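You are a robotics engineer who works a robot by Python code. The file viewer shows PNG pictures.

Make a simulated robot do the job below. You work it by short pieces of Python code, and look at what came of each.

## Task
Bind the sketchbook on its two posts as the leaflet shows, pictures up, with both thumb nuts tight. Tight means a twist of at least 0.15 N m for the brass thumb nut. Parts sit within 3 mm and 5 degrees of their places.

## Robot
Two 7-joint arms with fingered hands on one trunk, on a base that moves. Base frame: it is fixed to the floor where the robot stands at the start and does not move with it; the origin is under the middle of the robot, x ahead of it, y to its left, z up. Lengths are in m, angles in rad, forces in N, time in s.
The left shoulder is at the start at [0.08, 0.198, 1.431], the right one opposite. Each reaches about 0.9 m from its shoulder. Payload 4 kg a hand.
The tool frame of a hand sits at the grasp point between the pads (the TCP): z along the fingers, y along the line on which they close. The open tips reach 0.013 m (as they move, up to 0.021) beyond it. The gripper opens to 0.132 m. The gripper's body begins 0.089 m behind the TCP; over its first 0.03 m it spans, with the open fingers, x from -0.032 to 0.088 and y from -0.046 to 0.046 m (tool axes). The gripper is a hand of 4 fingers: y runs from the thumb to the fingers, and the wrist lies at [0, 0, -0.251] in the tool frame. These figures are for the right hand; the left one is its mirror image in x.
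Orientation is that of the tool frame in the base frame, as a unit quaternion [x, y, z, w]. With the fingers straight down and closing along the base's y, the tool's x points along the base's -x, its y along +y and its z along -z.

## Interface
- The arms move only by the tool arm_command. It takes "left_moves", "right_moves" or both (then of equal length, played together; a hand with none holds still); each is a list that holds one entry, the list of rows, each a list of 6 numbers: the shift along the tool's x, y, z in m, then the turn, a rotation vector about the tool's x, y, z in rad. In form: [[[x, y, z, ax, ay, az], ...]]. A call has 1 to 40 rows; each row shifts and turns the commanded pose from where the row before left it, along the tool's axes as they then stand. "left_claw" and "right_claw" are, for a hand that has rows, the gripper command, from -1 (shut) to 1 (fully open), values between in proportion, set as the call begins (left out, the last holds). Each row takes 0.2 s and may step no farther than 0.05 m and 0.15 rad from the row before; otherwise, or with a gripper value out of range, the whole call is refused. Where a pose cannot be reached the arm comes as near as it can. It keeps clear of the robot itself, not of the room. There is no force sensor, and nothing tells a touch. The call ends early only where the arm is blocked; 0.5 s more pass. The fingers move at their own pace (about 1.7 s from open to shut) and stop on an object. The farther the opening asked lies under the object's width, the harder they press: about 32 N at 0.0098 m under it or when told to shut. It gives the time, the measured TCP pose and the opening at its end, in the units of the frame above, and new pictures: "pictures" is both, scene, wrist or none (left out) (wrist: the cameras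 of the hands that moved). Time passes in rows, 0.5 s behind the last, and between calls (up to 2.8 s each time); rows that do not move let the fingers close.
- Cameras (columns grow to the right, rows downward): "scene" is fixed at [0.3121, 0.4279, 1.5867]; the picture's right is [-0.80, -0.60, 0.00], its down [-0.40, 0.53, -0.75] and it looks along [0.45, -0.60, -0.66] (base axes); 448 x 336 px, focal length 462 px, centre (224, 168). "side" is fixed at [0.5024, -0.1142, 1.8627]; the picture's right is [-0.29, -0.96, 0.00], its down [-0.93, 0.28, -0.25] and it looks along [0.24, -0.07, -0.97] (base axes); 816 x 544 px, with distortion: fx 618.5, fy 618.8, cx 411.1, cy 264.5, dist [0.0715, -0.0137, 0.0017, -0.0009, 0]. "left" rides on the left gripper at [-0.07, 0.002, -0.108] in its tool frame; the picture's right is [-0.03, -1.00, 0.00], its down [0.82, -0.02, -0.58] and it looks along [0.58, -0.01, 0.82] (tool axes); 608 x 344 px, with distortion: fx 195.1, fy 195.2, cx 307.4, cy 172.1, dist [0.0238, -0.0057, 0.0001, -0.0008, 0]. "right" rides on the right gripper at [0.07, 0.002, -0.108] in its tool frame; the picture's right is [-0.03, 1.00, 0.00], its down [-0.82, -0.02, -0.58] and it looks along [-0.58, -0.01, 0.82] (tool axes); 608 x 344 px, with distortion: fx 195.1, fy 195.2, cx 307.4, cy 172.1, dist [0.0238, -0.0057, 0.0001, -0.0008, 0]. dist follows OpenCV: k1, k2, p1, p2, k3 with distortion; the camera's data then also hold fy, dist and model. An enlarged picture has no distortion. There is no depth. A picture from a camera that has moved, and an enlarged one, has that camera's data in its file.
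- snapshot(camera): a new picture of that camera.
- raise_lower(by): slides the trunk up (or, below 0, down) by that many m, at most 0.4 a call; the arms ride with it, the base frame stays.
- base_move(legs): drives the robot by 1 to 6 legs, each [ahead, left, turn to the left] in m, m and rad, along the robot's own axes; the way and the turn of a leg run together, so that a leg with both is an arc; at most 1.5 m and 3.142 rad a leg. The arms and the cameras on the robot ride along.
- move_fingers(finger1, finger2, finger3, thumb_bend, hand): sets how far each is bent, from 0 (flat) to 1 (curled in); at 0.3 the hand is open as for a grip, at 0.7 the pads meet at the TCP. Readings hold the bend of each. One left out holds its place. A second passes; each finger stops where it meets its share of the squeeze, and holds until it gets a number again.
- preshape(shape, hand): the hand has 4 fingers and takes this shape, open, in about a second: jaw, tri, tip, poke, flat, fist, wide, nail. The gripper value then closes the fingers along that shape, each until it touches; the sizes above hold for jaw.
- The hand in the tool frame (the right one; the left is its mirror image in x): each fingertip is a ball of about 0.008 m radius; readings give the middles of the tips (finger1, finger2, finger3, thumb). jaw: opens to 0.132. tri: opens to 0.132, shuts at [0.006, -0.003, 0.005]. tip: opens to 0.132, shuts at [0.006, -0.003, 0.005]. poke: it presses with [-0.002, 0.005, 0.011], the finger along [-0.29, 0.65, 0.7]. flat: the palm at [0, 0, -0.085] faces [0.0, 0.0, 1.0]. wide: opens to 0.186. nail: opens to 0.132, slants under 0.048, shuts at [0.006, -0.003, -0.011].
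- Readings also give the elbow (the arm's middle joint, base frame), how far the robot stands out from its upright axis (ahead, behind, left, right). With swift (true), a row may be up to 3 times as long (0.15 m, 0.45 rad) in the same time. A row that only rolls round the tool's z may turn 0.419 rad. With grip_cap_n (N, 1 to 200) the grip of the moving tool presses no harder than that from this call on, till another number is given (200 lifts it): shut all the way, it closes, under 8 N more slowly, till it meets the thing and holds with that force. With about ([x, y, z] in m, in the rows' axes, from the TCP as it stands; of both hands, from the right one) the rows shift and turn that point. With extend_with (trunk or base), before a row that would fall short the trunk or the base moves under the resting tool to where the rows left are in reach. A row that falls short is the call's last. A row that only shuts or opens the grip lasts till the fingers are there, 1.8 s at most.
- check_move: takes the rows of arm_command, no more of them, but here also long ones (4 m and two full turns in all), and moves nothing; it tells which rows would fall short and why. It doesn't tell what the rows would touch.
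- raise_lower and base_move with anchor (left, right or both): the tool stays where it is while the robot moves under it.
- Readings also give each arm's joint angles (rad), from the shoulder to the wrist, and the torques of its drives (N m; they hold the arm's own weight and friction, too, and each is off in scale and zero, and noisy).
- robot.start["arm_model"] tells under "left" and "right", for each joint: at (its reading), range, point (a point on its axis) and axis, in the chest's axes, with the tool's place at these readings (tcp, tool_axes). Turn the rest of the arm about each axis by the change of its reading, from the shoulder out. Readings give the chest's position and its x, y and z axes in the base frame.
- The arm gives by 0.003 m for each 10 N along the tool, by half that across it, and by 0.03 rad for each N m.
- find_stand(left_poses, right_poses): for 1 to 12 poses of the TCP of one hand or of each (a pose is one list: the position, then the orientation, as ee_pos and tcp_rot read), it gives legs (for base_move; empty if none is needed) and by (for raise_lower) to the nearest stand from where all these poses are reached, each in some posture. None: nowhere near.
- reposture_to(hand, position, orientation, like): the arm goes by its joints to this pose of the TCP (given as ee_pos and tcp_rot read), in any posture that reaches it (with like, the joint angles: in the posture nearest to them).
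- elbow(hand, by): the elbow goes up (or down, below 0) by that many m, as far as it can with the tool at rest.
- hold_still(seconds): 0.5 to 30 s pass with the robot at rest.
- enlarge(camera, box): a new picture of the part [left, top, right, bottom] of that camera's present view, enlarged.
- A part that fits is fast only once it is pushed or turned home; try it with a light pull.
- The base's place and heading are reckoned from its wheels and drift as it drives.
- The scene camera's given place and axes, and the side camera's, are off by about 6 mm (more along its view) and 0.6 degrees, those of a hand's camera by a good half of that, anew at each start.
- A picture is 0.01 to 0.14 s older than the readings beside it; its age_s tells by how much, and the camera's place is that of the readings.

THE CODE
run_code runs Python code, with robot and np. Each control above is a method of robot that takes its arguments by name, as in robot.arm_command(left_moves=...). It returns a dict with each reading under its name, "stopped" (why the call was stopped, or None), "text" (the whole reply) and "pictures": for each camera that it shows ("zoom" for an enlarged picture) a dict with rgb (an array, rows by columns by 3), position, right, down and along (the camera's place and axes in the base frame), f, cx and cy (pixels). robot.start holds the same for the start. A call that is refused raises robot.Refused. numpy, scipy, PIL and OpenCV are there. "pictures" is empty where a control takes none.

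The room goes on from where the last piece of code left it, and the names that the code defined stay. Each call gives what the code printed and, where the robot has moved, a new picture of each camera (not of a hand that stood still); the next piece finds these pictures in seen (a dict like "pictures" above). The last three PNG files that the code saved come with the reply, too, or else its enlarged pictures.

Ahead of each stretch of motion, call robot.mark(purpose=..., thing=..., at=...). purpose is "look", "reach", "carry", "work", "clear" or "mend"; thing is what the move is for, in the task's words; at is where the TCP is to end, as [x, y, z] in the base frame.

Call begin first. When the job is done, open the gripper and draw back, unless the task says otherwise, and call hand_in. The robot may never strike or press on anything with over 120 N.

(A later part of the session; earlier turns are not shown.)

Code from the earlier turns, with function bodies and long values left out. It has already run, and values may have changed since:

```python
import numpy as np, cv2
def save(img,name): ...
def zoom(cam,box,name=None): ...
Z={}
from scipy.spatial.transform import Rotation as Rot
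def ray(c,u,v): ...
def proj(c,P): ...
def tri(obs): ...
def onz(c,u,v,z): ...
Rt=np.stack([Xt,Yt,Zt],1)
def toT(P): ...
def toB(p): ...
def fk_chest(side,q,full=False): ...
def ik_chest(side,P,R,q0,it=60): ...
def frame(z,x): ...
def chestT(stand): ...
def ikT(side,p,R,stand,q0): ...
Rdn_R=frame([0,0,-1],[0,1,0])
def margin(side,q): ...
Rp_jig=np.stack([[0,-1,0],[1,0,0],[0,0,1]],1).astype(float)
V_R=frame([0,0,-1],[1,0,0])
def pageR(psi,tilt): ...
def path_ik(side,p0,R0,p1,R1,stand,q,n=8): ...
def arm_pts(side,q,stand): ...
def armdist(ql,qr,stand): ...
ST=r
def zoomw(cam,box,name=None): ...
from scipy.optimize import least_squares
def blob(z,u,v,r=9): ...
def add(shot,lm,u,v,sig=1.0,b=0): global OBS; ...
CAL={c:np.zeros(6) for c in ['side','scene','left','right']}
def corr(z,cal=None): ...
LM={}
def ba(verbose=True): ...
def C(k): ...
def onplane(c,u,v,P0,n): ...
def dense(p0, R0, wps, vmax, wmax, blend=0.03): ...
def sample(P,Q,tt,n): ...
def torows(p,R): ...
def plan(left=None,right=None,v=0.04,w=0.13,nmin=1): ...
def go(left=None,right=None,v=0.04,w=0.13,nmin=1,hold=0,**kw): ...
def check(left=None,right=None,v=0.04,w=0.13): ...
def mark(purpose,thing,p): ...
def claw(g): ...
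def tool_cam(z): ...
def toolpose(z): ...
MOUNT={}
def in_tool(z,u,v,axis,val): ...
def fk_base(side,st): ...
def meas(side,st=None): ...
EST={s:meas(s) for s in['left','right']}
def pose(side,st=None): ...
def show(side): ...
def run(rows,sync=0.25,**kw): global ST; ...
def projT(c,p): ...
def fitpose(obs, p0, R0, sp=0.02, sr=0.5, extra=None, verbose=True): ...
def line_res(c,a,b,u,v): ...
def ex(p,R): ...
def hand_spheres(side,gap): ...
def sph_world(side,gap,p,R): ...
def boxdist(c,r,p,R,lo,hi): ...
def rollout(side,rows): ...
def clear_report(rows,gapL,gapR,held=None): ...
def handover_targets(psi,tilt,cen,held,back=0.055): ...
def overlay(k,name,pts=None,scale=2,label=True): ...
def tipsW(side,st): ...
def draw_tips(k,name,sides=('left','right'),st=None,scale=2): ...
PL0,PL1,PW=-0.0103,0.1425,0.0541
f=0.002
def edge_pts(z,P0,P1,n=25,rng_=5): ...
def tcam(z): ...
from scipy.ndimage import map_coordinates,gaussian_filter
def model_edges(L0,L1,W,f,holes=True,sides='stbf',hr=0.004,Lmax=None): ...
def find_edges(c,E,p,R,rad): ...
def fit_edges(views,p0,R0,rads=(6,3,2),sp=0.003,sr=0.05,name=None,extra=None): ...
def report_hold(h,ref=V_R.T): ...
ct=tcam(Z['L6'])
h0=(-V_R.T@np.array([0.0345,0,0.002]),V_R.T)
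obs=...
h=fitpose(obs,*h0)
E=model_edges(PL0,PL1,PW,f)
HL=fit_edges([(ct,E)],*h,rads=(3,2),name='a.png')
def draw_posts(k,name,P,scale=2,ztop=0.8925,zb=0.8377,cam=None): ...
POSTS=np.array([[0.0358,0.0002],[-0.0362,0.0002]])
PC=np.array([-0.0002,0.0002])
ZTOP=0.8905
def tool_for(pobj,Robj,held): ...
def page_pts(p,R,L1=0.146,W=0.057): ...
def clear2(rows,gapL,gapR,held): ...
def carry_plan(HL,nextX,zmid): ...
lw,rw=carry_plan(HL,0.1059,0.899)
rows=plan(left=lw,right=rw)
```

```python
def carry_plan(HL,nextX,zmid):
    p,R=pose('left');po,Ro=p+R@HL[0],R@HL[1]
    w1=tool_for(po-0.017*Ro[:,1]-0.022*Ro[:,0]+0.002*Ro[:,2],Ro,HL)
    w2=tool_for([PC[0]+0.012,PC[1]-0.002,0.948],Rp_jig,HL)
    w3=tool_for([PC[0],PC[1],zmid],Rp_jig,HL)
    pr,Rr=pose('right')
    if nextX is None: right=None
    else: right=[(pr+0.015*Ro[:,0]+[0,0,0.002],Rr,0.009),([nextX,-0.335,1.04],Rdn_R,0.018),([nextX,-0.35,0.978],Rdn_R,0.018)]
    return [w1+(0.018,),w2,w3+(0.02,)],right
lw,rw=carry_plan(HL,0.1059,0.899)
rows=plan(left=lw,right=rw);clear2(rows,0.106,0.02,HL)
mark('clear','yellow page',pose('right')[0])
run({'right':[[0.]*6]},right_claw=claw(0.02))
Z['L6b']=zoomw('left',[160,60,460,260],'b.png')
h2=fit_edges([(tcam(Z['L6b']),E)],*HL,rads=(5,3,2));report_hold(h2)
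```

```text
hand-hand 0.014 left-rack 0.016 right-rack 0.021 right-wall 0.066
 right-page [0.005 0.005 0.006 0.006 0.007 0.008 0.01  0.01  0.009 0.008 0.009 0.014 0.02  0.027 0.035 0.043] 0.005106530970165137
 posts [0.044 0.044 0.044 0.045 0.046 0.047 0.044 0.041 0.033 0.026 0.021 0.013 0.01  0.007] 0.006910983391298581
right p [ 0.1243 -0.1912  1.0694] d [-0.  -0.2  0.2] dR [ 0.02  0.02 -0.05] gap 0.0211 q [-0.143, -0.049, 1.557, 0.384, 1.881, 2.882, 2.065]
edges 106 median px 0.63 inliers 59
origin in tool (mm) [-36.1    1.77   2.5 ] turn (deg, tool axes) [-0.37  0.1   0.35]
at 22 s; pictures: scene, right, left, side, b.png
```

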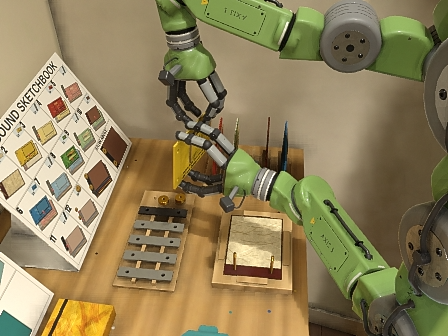

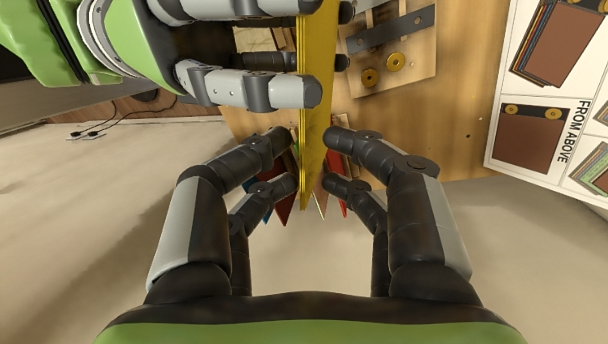

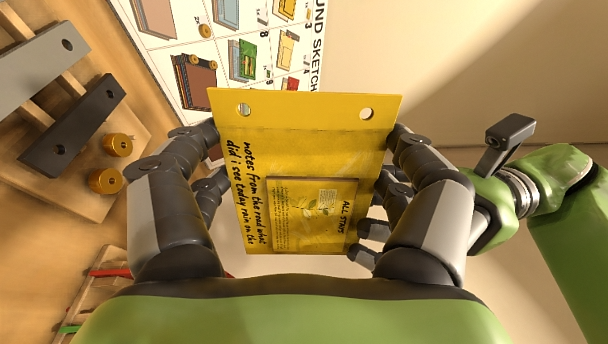

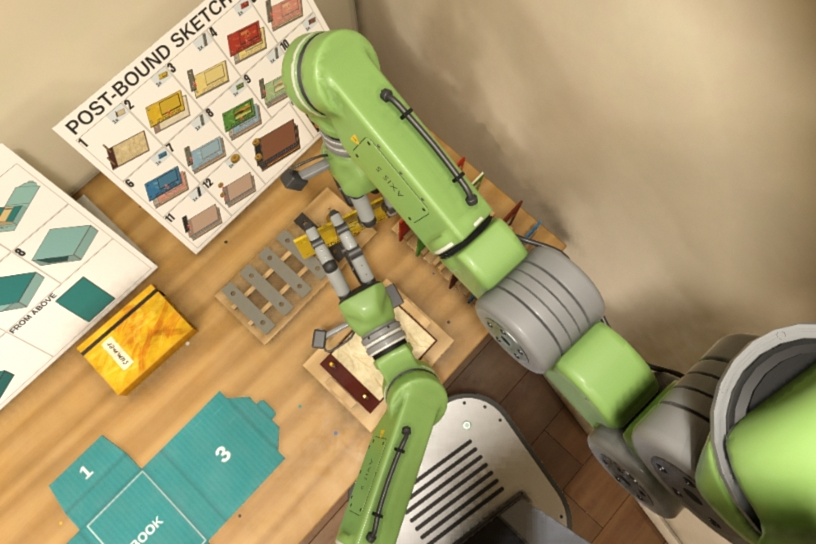

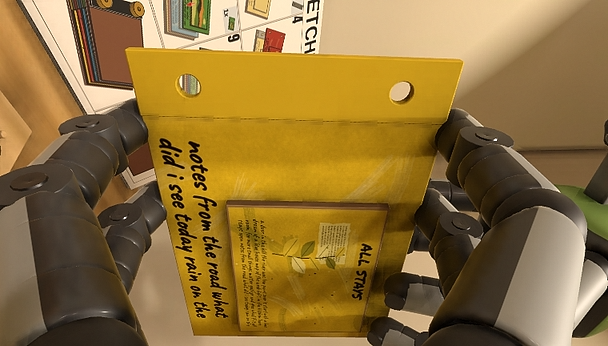

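```python
ct=tcam(Z['L6b'])
obs=[(ct,(PL0,PW,f),463,62,1.5),(ct,(PL0,-PW,f),126,49,1.5),(ct,(0,0.036,f),402,92,1),(ct,(0,-0.036,f),188,84,1),(ct,(PL1,-PW,f),191,336,1)]
h=fitpose(obs,*h0);report_hold(h)
HL=fit_edges([(ct,E)],*h,rads=(3,2),name='a.png');report_hold(HL)
print(ST['left_fingertips'],ST['left_finger_gap'])
```

```text
res [ 0.1  0.4 -0.4 -0.2 -0.3 -0.1  0.3 -0.1  0.2  0.1]
origin in tool (mm) [-35.11   1.16   2.48] turn (deg, tool axes) [-1.27  1.28  0.8 ]
edges 113 median px 0.18 inliers 93
origin in tool (mm) [-34.88   1.22   2.48] turn (deg, tool axes) [-0.98  1.05  0.47]
[[-0.0178, 0.0584, 0.006], [0.0177, 0.0583, 0.0065], [0.018, -0.0585, 0.006], [-0.0182, -0.0603, 0.0058]] 0.1033
at 22 s; pictures: a.png
```

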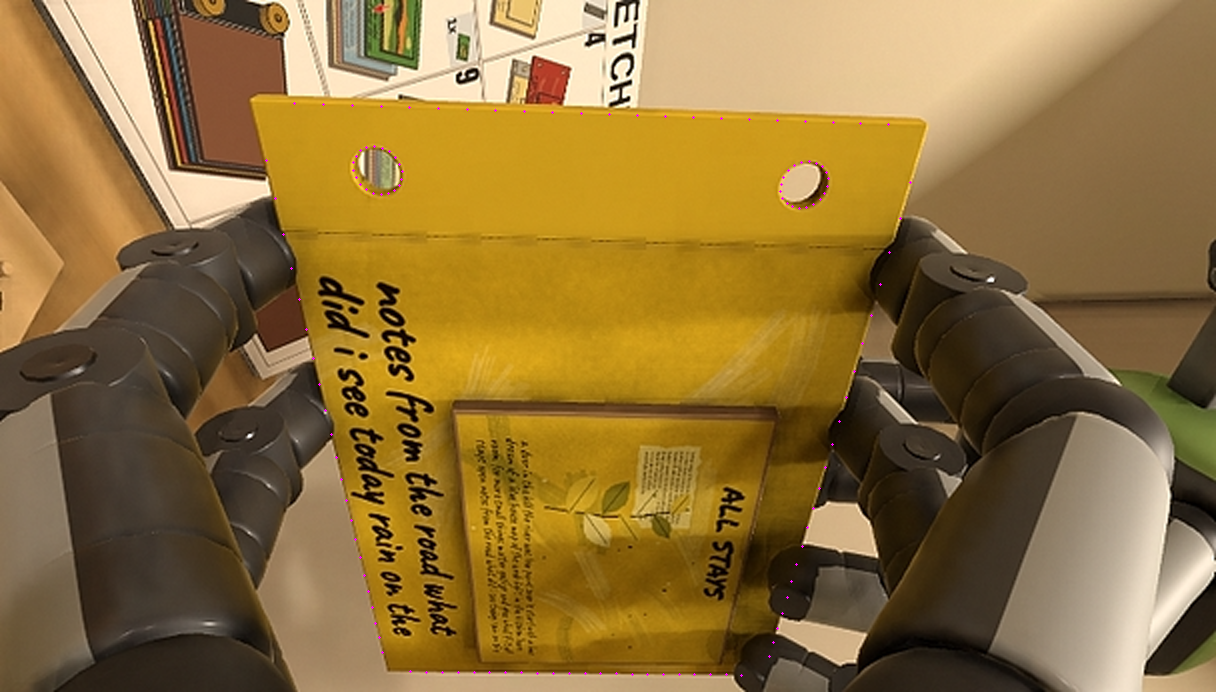

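```python
lw,rw=carry_plan(HL,0.1059,0.8985)
rows=plan(left=lw,right=rw);clear2(rows,0.106,0.02,HL)
mark('carry','yellow page',lw[-1][0])
run(rows)
print(ST['left_fingertips'])
Z['L7']=zoomw('left',[160,60,460,260],'b.png')
Z['L7h']=zoomw('left',[222,75,392,145],'a.png')
Z['Sc7']=zoom('scene',[200,200,310,300],'c.png');Z['Sc7']['cam']='scene'
h=fit_edges([(tcam(Z['L7']),E)],*HL,rads=(6,3,2));report_hold(h)
```

```text
hand-hand 0.014 left-rack 0.012 right-rack 0.021 right-wall 0.066
 right-page [0.004 0.004 0.004 0.005 0.008 0.009 0.011 0.009 0.008 0.008 0.011 0.017 0.025 0.033 0.041 0.049] 0.0038320661232135473
 posts [0.042 0.043 0.043 0.043 0.044 0.045 0.043 0.041 0.033 0.025 0.02  0.013 0.009 0.006] 0.006435379363134779
left p [ 0.0021 -0.0352  0.9001] d [ 0.9 -0.5 -0.3] dR [ 0.19 -0.03 -0.  ] gap 0.1025 q [-0.668, -0.237, 0.443, 1.716, 2.129, 2.492, -0.098]
right p [ 0.1063 -0.3498  0.9771] d [ 0.4  0.2 -0.9] dR [-0.01  0.26 -0.3 ] gap 0.0202 q [0.197, -0.166, 1.232, 0.764, 2.286, 2.318, 1.88]
[[-0.0178, 0.0584, 0.006], [0.0177, 0.0583, 0.0065], [0.018, -0.0585, 0.006], [-0.0182, -0.0603, 0.0058]]
edges 122 median px 0.19 inliers 98
origin in tool (mm) [-35.49   1.45   2.13] turn (deg, tool axes) [-1.25  1.37  0.3 ]
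at 26 s; pictures: scene, right, left, side, b.png, a.png, c.png
```

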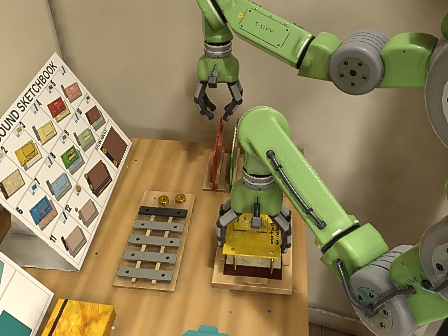

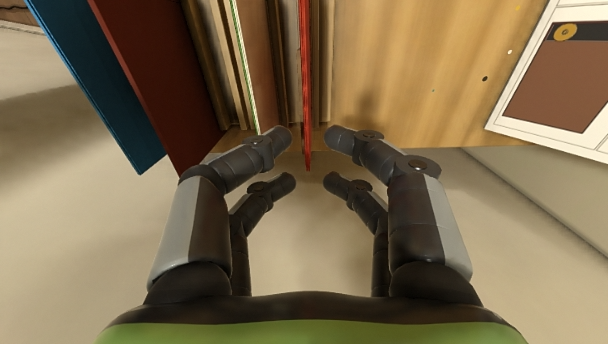

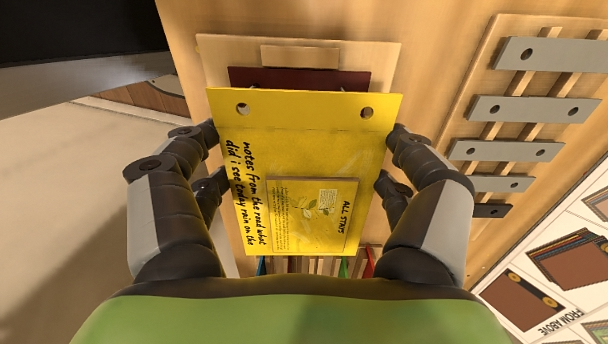

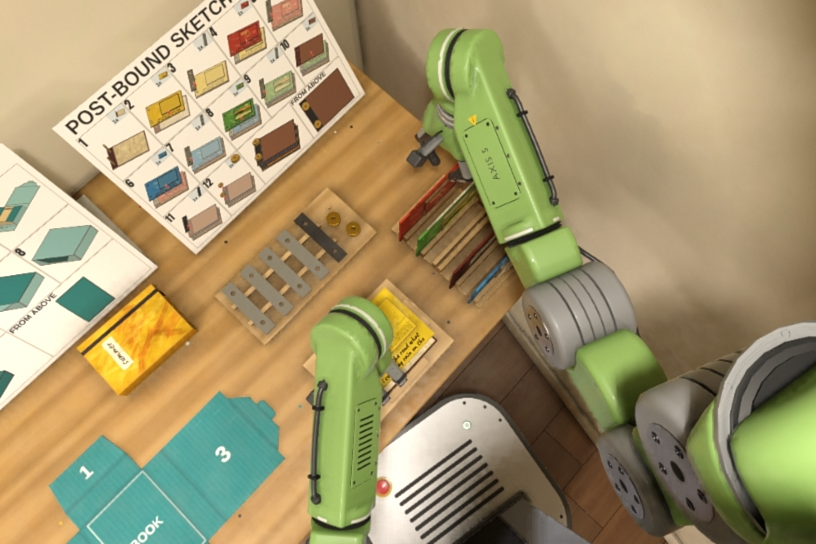

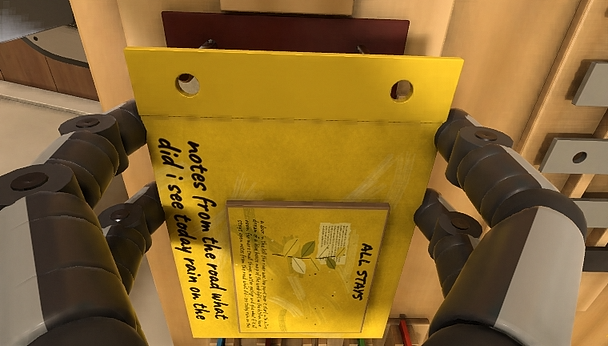

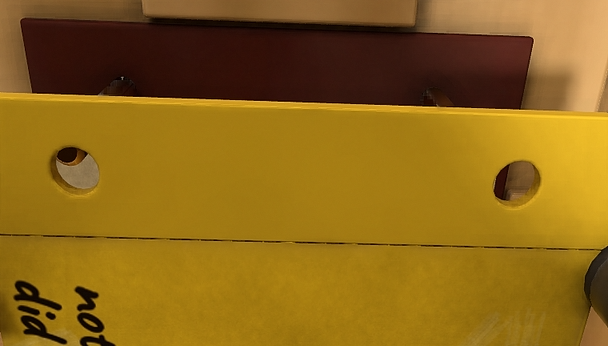

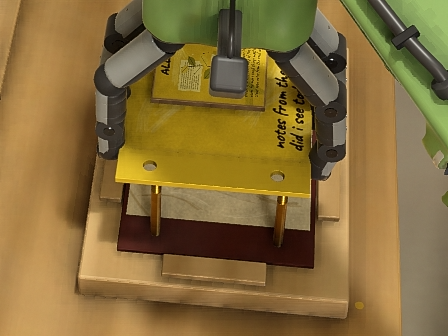

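```python
HL=h
def wcam(z,p,R):
    # hand camera for a given tool pose (table frame)
    s=z['cam'];d=CAL[s];Rm=MOUNT[s][1];c=dict(z);R2=R@Rm@Rot.from_rotvec(d[3:]).as_matrix()
    c['position']=toB(p+R@(MOUNT[s][0]+Rm@d[:3]));c['right'],c['down'],c['along']=(Rt@R2).T;return c
POSTS=np.array([[0.0359,0.0002],[-0.0362,0.0001]])
c=wcam(Z['L7h'],*pose('left'))
for nm,uv,zz in [('cov_spine_near',(21,18),0.8377),('cov_spine_far',(533,36),0.8377),('near top',(69,154),ZTOP),('near base',(121,85),0.8377),('far base',(433,98),0.8377)]:
    print(nm,toT(onz(c,*uv,zz)),toT(LM[nm]) if nm in LM else '')
p,R=pose('left');po,Ro=p+R@HL[0],R@HL[1];print('holes',po+Ro@[0,0.036,0],po+Ro@[0,-0.036,0],Ro.round(3))
draw_posts('L7h','a.png',POSTS,ztop=ZTOP,cam=c)
c2=C('Sc7');print('scene holes',[toT(onz(c2,*uv,po[2]+0.002)) for uv in[(150.5,165.5),(277.5,176.5)]])
overlay(dict(Z['L7']),'b.png',label=False);
```

```text
cov_spine_near [-0.0621  0.0143  0.8377] [-0.0577  0.0138  0.8377]
cov_spine_far [0.0533 0.0148 0.8377] [0.0571 0.0137 0.8377]
near top [-0.0398 -0.0001  0.8905] 
near base [-0.0414  0.0011  0.8377] 
far base [0.0323 0.0008 0.8377] 
holes [0.0358 0.0008 0.8987] [-0.0362  0.0006  0.899 ] [[ 0.003  1.     0.005]
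 [-1.     0.003  0.005]
 [ 0.005 -0.005  1.   ]]
scene holes [array([0.0396, 0.0009, 0.9008]), array([-0.0319,  0.0009,  0.9008])]
at 26 s; pictures: a.png, b.png
```

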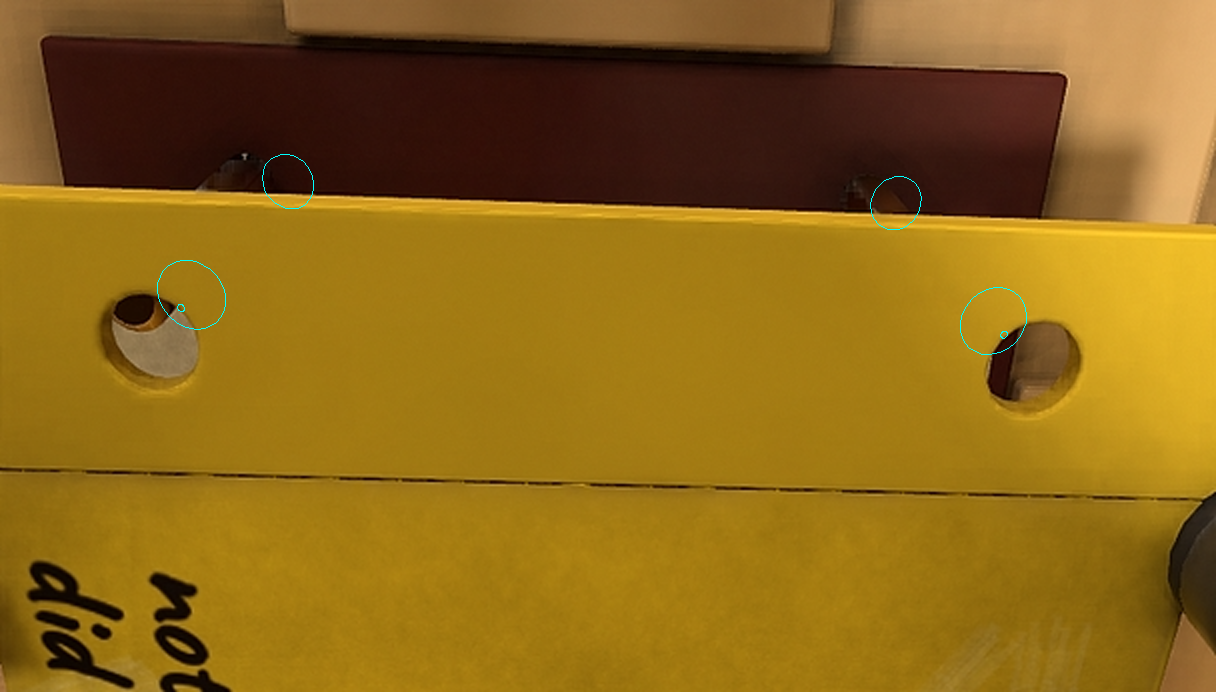

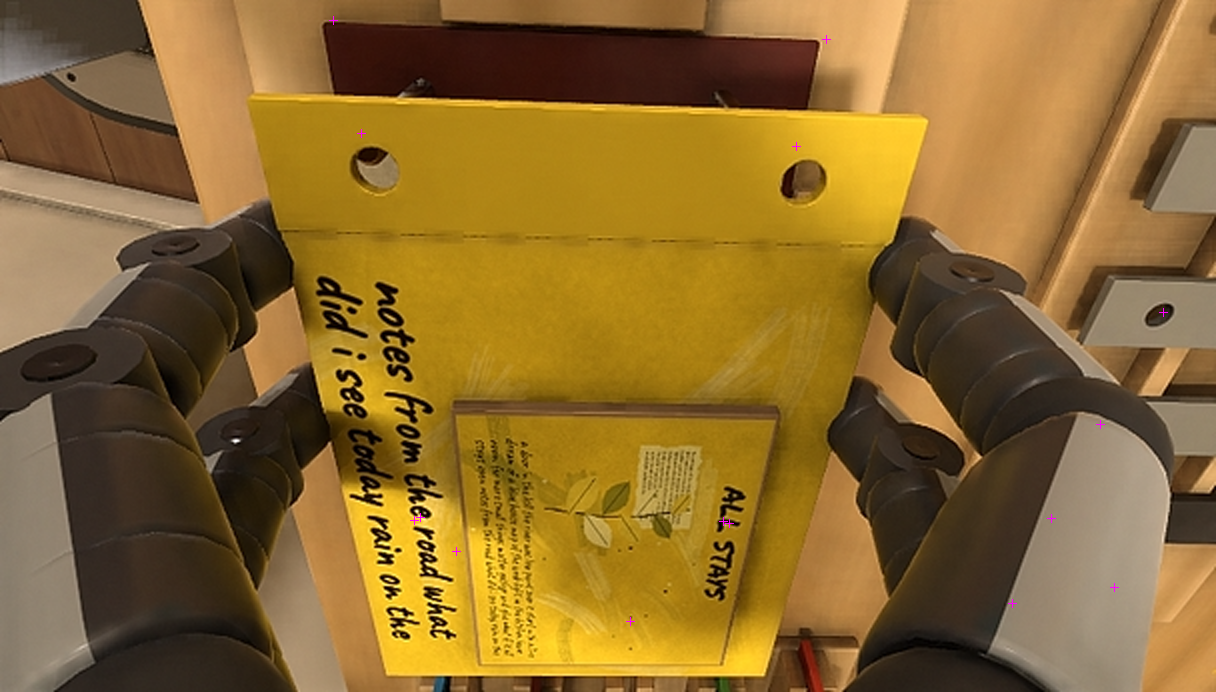

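```python
BIAS={'left':np.array([0.0038,-0.0004,0.0]),'right':np.zeros(3)}   # true = EST + BIAS near the posts
t=tool_for(np.r_[PC,0.8945]-BIAS['left'],Rp_jig,HL)
mark('carry','yellow page',t[0])
go(left=[t],v=0.005,sync=0)
Z['L8h']=zoomw('left',[222,75,392,145],'a.png')
Z['Sc8']=zoom('scene',[218,225,292,281],'c.png');Z['Sc8']['cam']='scene'
p,R=pose('left');draw_posts('L8h','a.png',POSTS,ztop=ZTOP,cam=wcam(Z['L8h'],p+BIAS['left'],R))
```

```text
left p [-0.002  -0.0325  0.8949] d [ 0.4  2.4 -0.9] dR [-0.13  0.24  0.17] gap 0.1025 q [-0.677, -0.241, 0.426, 1.724, 2.149, 2.468, -0.072]
at 27 s; pictures: scene, left, side, c.png, a.png
```

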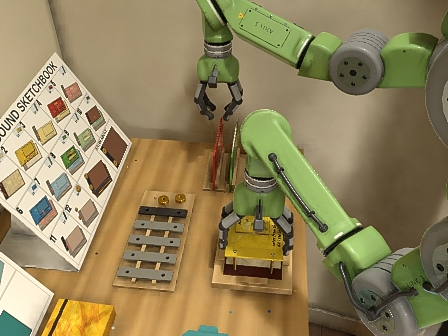

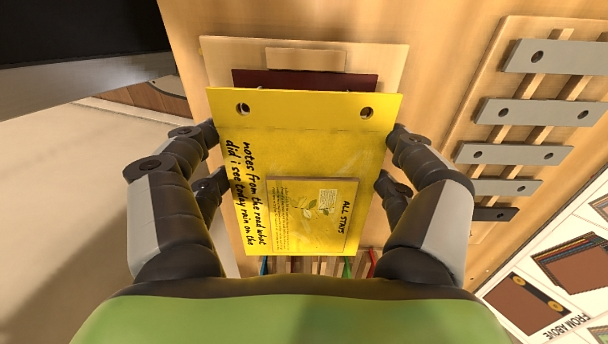

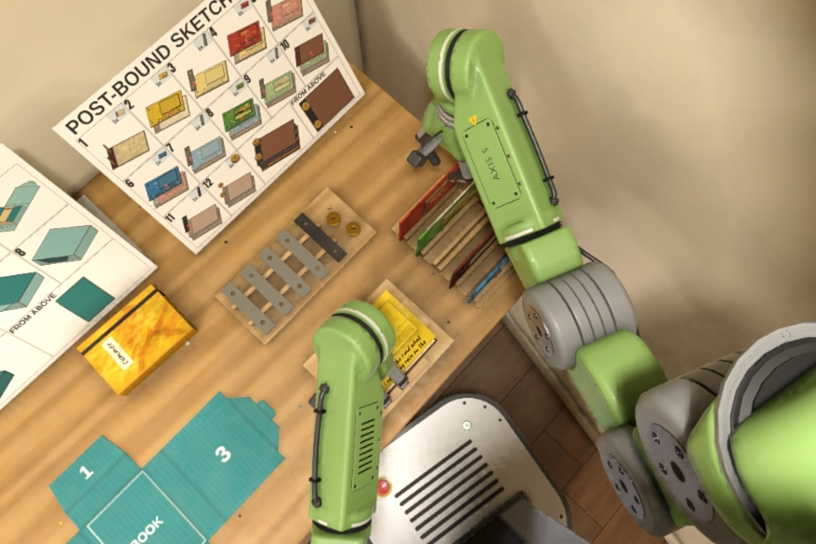

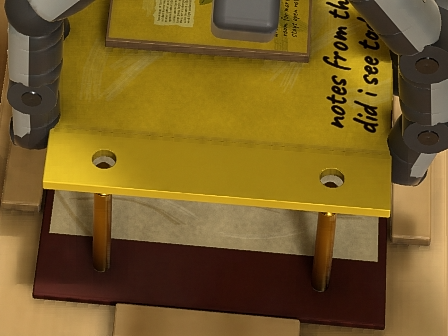

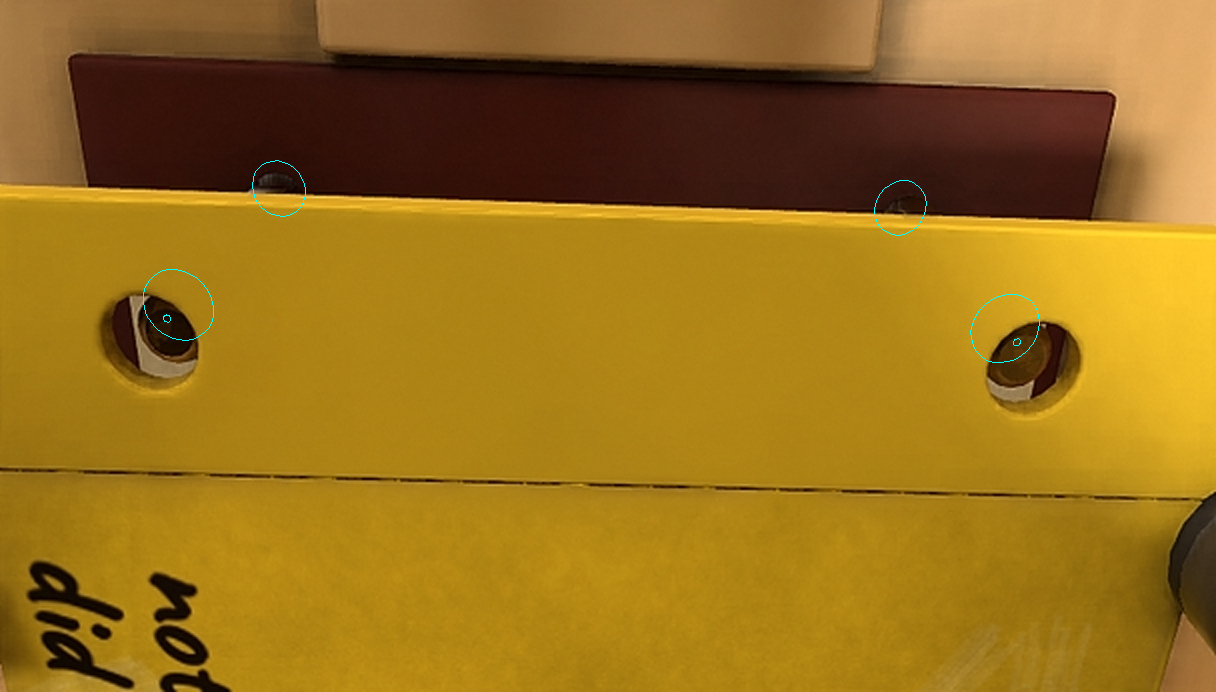

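```python
BIAS['left']=np.array([0.0036,0.0006,0.0])
t1=tool_for(np.r_[PC,0.893]-BIAS['left'],Rp_jig,HL);t2=tool_for(np.r_[PC,0.884]-BIAS['left'],Rp_jig,HL)
t3=tool_for(np.r_[PC,0.8505]-BIAS['left'],Rp_jig,HL)
mark('carry','yellow page',t3[0])
go(left=[t1+(0.002,),t2+(0.004,)],sync=0)
Z['L9']=zoomw('left',[160,60,460,260],'b.png')
Z['L9h']=zoomw('left',[222,75,392,145],'a.png')
h=fit_edges([(tcam(Z['L9']),E)],*HL,rads=(6,3,2));report_hold(h)
```

```text
left p [-0.0003 -0.0362  0.8847] d [ 1.9 -0.3 -0.6] dR [-0.07  0.14  0.17] gap 0.1024 q [-0.682, -0.225, 0.391, 1.716, 2.189, 2.416, -0.026]
edges 125 median px 0.34 inliers 108
origin in tool (mm) [-35.44   1.54   1.96] turn (deg, tool axes) [-1.11  1.42  0.33]
at 29 s; pictures: scene, left, side, b.png, a.png
```

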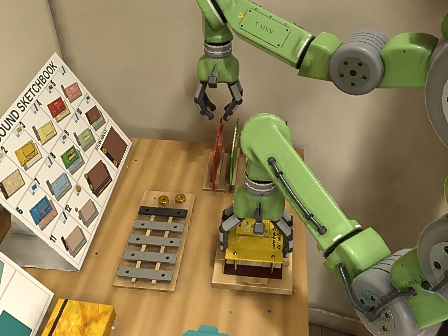

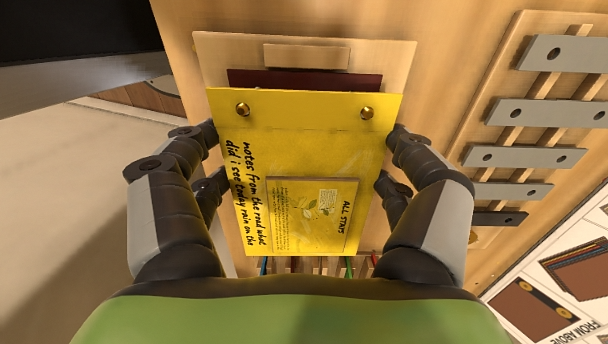

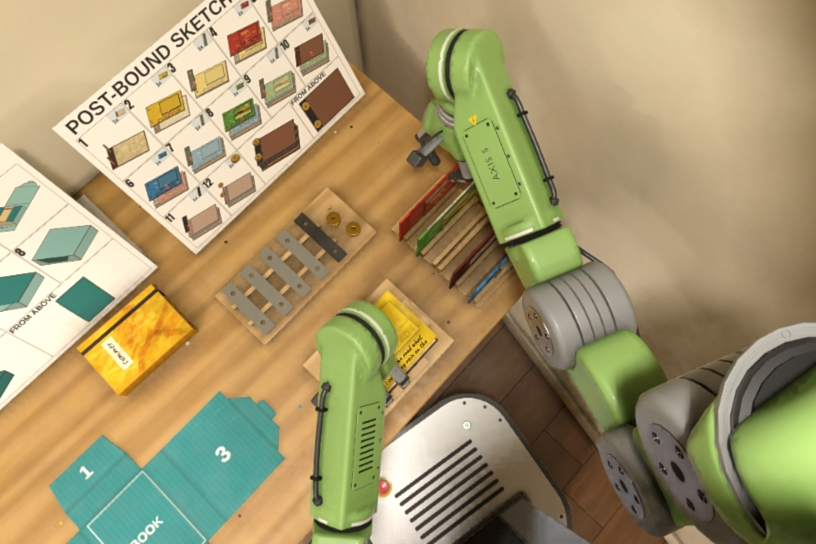

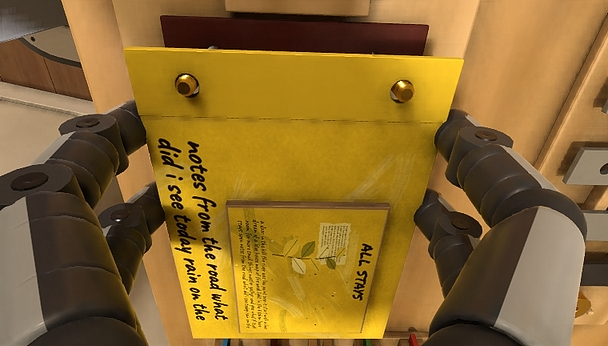

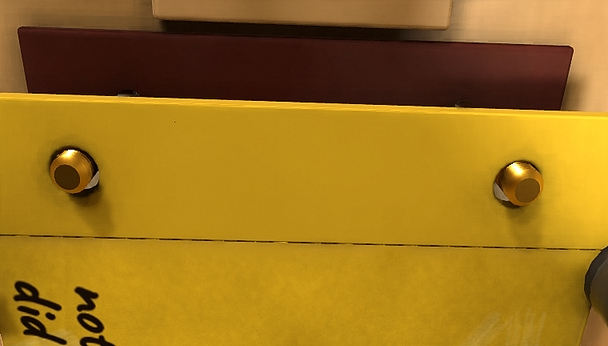

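```python
go(left=[t3],v=0.012,sync=0)
Z['L10']=zoomw('left',[160,60,460,260],'b.png')
h=fit_edges([(tcam(Z['L10']),E)],*HL,rads=(6,3,2));report_hold(h)
mark('clear','yellow page',t3[0])
run({'left':[[0.]*6]},sync=0,left_claw=claw(0.12))
Z['L11']=zoomw('left',[160,40,460,260],'a.png')
Z['Sc11']=zoom('scene',[218,238,292,294],'c.png');Z['Sc11']['cam']='scene'
```

```text
left p [-0.002  -0.0377  0.8564] d [ 0.2 -1.8  4.6] dR [-0.54  0.26  0.07] gap 0.0951 q [-0.677, -0.19, 0.305, 1.684, 2.302, 2.26, 0.077]
edges 78 median px 0.41 inliers 52
origin in tool (mm) [-34.41   0.25   3.93] turn (deg, tool axes) [-3.85  0.26  0.93]
left p [ 0.0077 -0.0367  0.8589] d [ 9.9 -0.8  7.1] dR [-0.44 -0.6   0.06] gap 0.1166 q [-0.675, -0.188, 0.309, 1.688, 2.292, 2.255, 0.079]
at 32 s; pictures: scene, left, side, b.png, a.png, c.png
```

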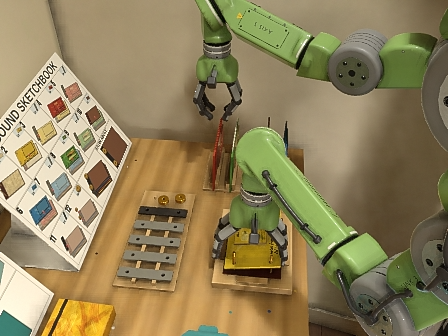

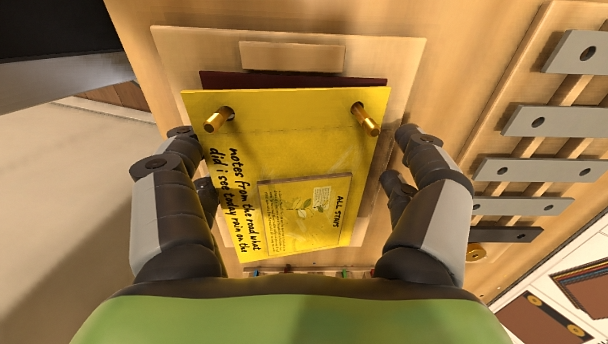

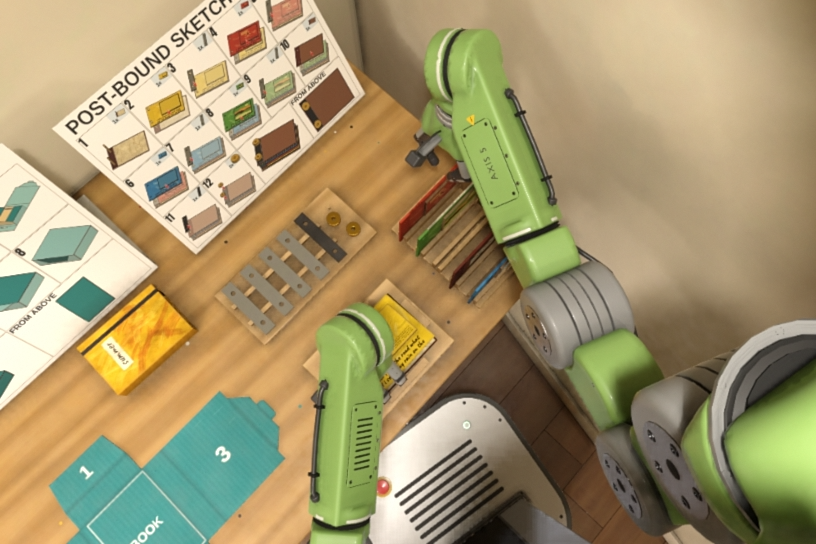

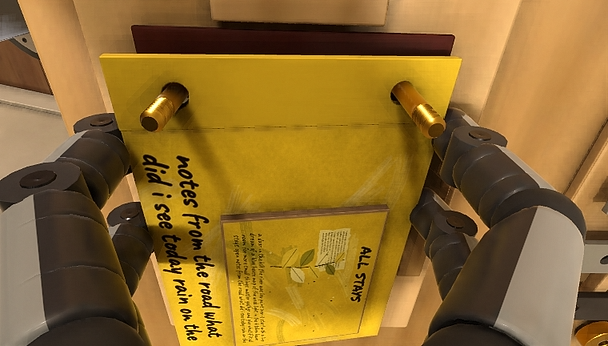

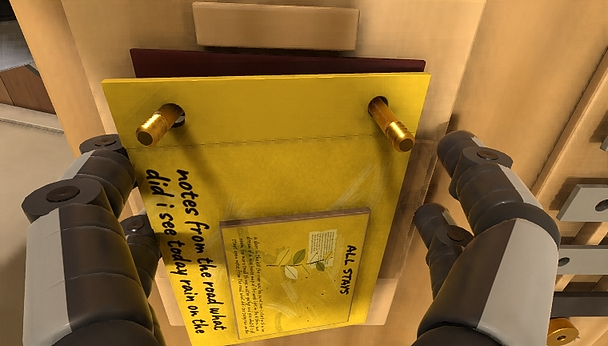

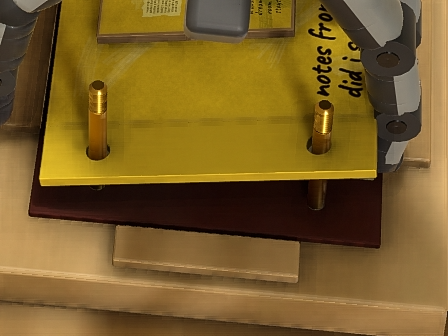

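```python
print(ST['text'])
for k in ['L9','L10','L11']:
    st=Z[k]['st'];print(k,st['chest position'],st['robot x, y, heading'],st['left_joint torques'],st['left_fingertips'],toT(fk_base('left',st)[0]),toT(st['left_ee_pos']))
Z['Sc11b']=zoom('scene',[245,225,319,281],'a.png');Z['Sc11b']['cam']='scene'
Z['S11']=zoom('side',[340,340,476,431],'b.png');Z['S11']['cam']='side'
Z['L11b']=zoomw('left',[130,90,290,240],'c.png')
```

```text
clock: 32.1
left_ee_pos: [0.6198, -0.0674, 0.8589]
left_tcp_rot: [0.869, -0.495, 0.001, -0.018]
left_finger_gap: 0.1166
left_shape: jaw
left_bend: [0.38, 0.38, 0.34, 0.35]
left_fingertips: [[-0.0177, 0.0613, 0.0063], [0.0177, 0.0616, 0.0071], [0.0181, -0.0678, 0.006], [-0.0187, -0.0681, 0.0053]]
left_joint angles: [-0.675, -0.188, 0.309, 1.688, 2.292, 2.255, 0.079]
left_joint torques: [-6.27, -3.52, -0.31, 0.24, 3.93, 3.81, 0.05]
left_elbow: [0.3256, 0.0306, 1.0743]
right_ee_pos: [0.8651, -0.2862, 0.9765]
right_tcp_rot: [0.5, 0.866, -0.002, 0.0]
right_finger_gap: 0.0202
right_shape: jaw
right_bend: [0.64, 0.64, 0.64, 0.64]
right_fingertips: [[0.0184, 0.0167, 0.0051], [-0.0187, 0.0165, 0.0052], [-0.0178, -0.0174, 0.0052], [0.0183, -0.0182, 0.0052]]
right_joint angles: [0.199, -0.171, 1.234, 0.768, 2.286, 2.318, 1.878]
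right_joint torques: [-0.03, 12.0, 13.48, 7.16, -0.05, 0.34, -0.17]
right_elbow: [0.559, -0.3228, 1.186]
left joints allow a turn about the tool's z of: [3.142, -2.967]
trunk travel left (down, up): [-0.808, 0.032]
robot x, y, heading: [0.2843, -0.1743, 0.314]
stands out: [0.577, 0.275, 0.294, 0.341]
chest position: [0.2923, -0.1719, 1.4015]
chest axes: [[0.9513, 0.3083, -0.0038], [-0.3083, 0.9513, -0.0006], [0.0034, 0.0018, 1.0]]
L9 [0.2882, -0.1748, 1.4015] [0.2842, -0.1744, 0.314] [-0.01, 6.56, 10.14, 6.96, -0.1, -0.06, -0.09] [[-0.0178, 0.0584, 0.006], [0.0177, 0.0583, 0.0065], [0.018, -0.0585, 0.006], [-0.0182, -0.0603, 0.0058]] [-0.005  -0.0354  0.8859] [-0.0003 -0.0362  0.8847]
L10 [0.2871, -0.1723, 1.4026] [0.2842, -0.1744, 0.314] [-0.62, 3.73, 4.5, 2.89, 0.33, -0.2, -0.01] [[-0.0187, 0.0515, 0.0059], [0.0178, 0.0511, 0.0046], [0.0178, -0.0573, 0.0064], [-0.0179, -0.0588, 0.0063]] [-0.0021 -0.0352  0.8581] [-0.002  -0.0377  0.8564]
L11 [0.2923, -0.1719, 1.4015] [0.2843, -0.1743, 0.314] [-6.27, -3.52, -0.31, 0.24, 3.93, 3.81, 0.05] [[-0.0177, 0.0613, 0.0063], [0.0177, 0.0616, 0.0071], [0.0181, -0.0678, 0.006], [-0.0187, -0.0681, 0.0053]] [ 0.0063 -0.0379  0.8592] [ 0.0077 -0.0367  0.8589]
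at 32 s; pictures: a.png, b.png, c.png
```

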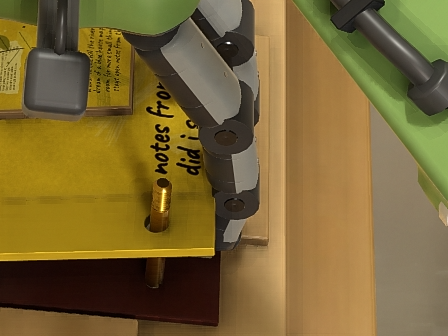

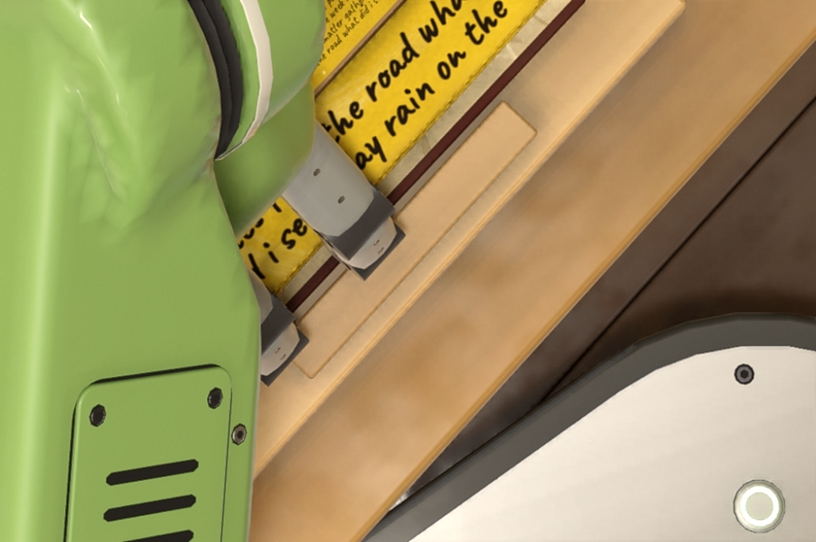

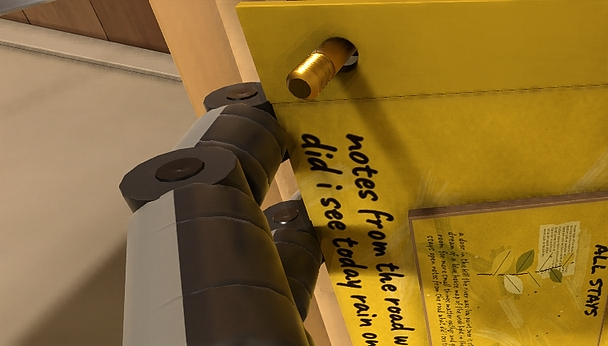

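```python
def wrench(side,st,ref):
    P_,R_,pts,axs=fk_chest(side,st[side+'_joint angles'],True)
    J=np.vstack([np.cross(axs,P_-pts).T,axs.T]);d=np.array(st[side+'_joint torques'])-np.array(ref[side+'_joint torques'])
    F=-np.linalg.lstsq(J[:3].T,d,rcond=None)[0];cR=np.array(st['chest axes']).T
    return Rt.T@cR@F
print('force L10',wrench('left',Z['L10']['st'],Z['L9']['st']),'L11',wrench('left',ST,Z['L9']['st']))
print([toT(P) for P in tipsW('left',ST)])
draw_tips('Sc11b','a.png',sides=('left',));
Z['Sc11c']=zoom('scene',[205,215,305,290]);Z['Sc11c']['cam']='scene'
draw_tips('Sc11c','b.png',sides=('left',))
overlay('L11','c.png',label=False)
c=C('Sc11');print([toT(onz(c,*uv,0.8377)) for uv in [(29,216),(381,246)]],[toT(onz(c,*uv,ZTOP)) for uv in [(96,84),(325,104)]])
```

```text
force L10 [-1.8701  5.2558 18.7512] L11 [18.514   5.3567 18.7653]
[array([-0.0535, -0.0193,  0.8509]), array([-0.0535, -0.0547,  0.8495]), array([ 0.0758, -0.0543,  0.8548]), array([ 0.0758, -0.0175,  0.8561])]
[array([0.0586, 0.0137, 0.8377]), array([-0.0564,  0.0129,  0.8377])] [array([ 0.0386, -0.0009,  0.8905]), array([-0.0343, -0.0009,  0.8905])]
at 32 s; pictures: a.png, b.png, c.png
```

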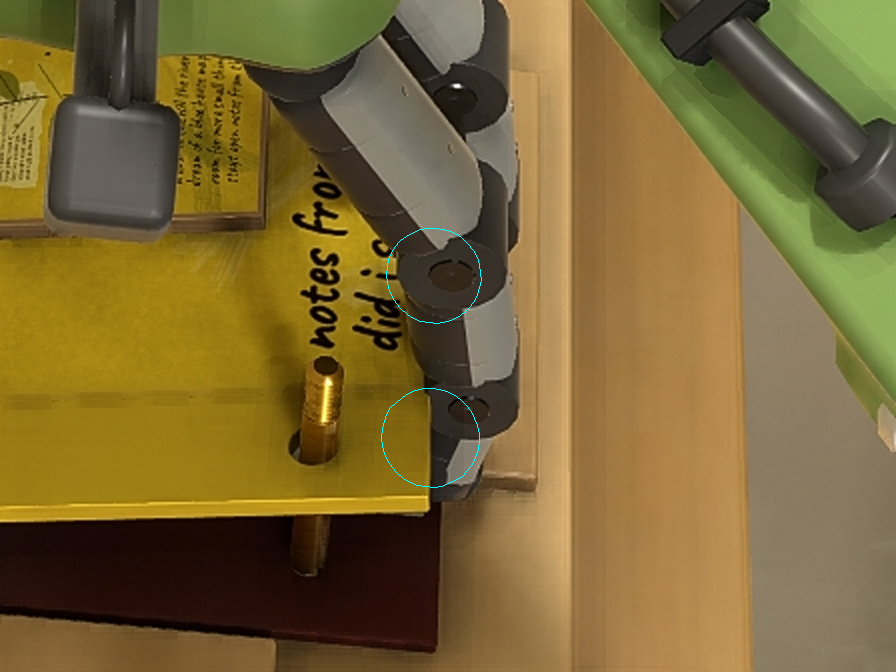

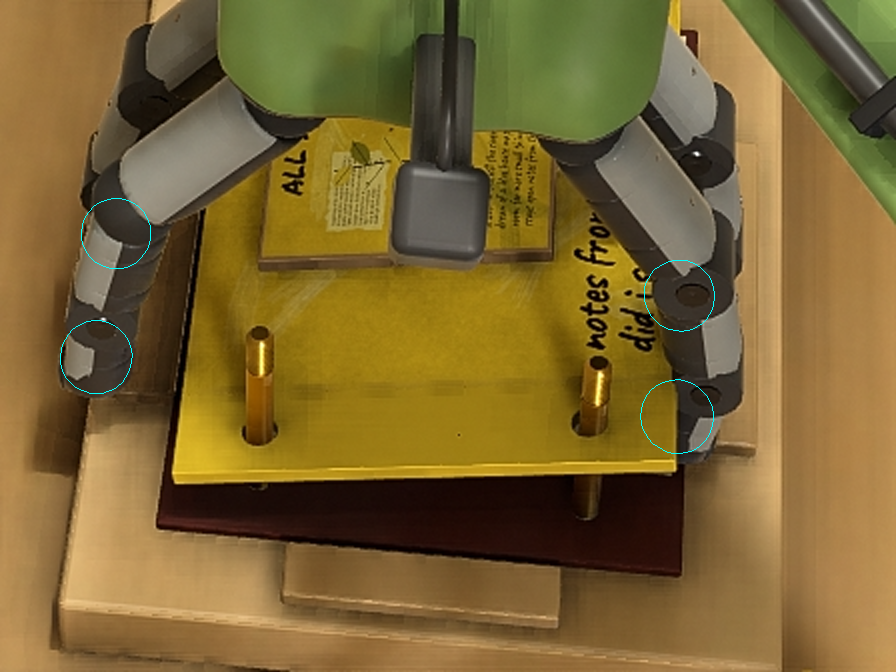

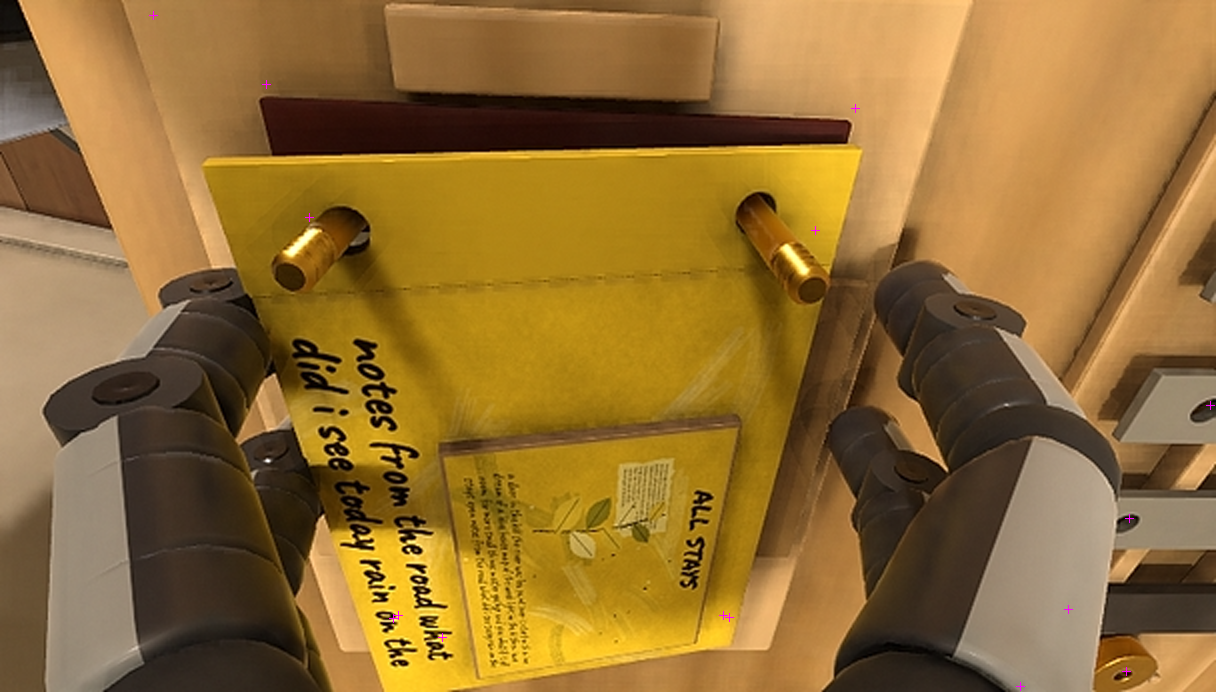

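```python
p,R=pose('left')
mark('mend','yellow page',p+[0,0,0.016])
go(left=[(p+[0,0,0.016],R)],v=0.005,sync=0)
print(ST['left_fingertips'],wrench('left',ST,Z['L9']['st']))
Z['L12']=zoomw('left',[160,40,460,260],'a.png')
Z['Sc12']=zoom('scene',[205,215,305,290],'c.png');Z['Sc12']['cam']='scene'
```

```text
left p [-0.0023 -0.036   0.867 ] d [-0.1 -0.1 -0.8] dR [0.08 0.1  0.07] gap 0.121 q [-0.682, -0.211, 0.34, 1.703, 2.248, 2.328, 0.037]
[[-0.0181, 0.0673, 0.0051], [0.0178, 0.0688, 0.005], [0.0181, -0.0678, 0.006], [-0.0187, -0.0681, 0.0053]] [0.5386 2.0326 2.1328]
at 34 s; pictures: scene, left, side, a.png, c.png
```

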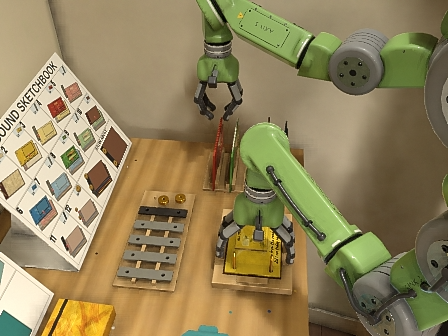

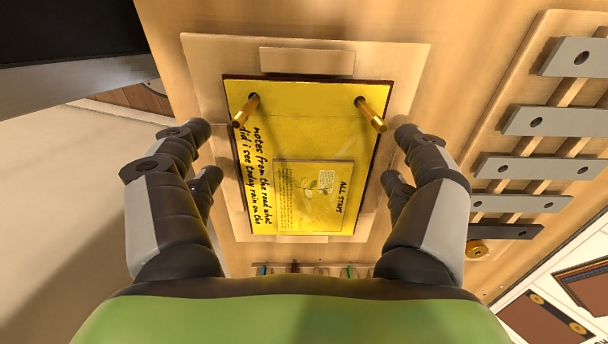

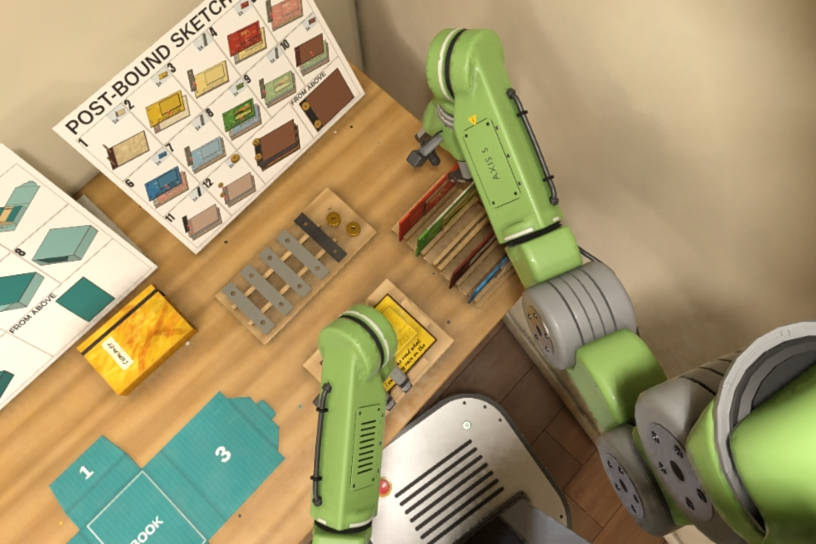

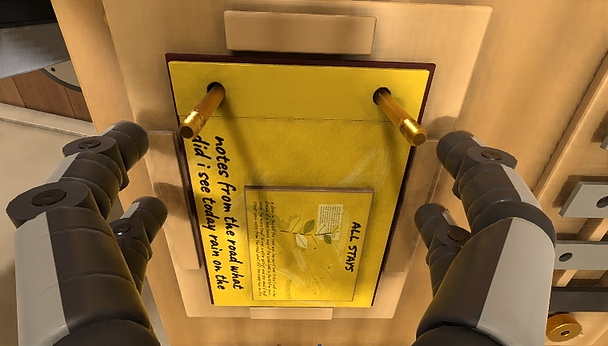

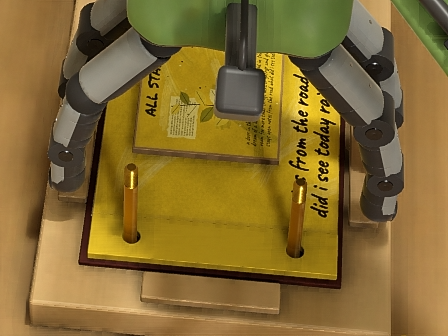

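```python
Z['Sc12z']=zoom('scene',[218,238,292,294],'a.png');Z['Sc12z']['cam']='scene'
a=Z['posts_scene']['rgb'];b=Z['Sc12z']['rgb']
mix=np.dstack([a.mean(2),b.mean(2),b.mean(2)]).astype(np.uint8);save(cv2.resize(mix,None,fx=2,fy=2,interpolation=cv2.INTER_CUBIC),'b.png')
Z['L12h']=zoomw('left',[205,55,410,150],'c.png')
```

```text
at 34 s; pictures: a.png, b.png, c.png
```

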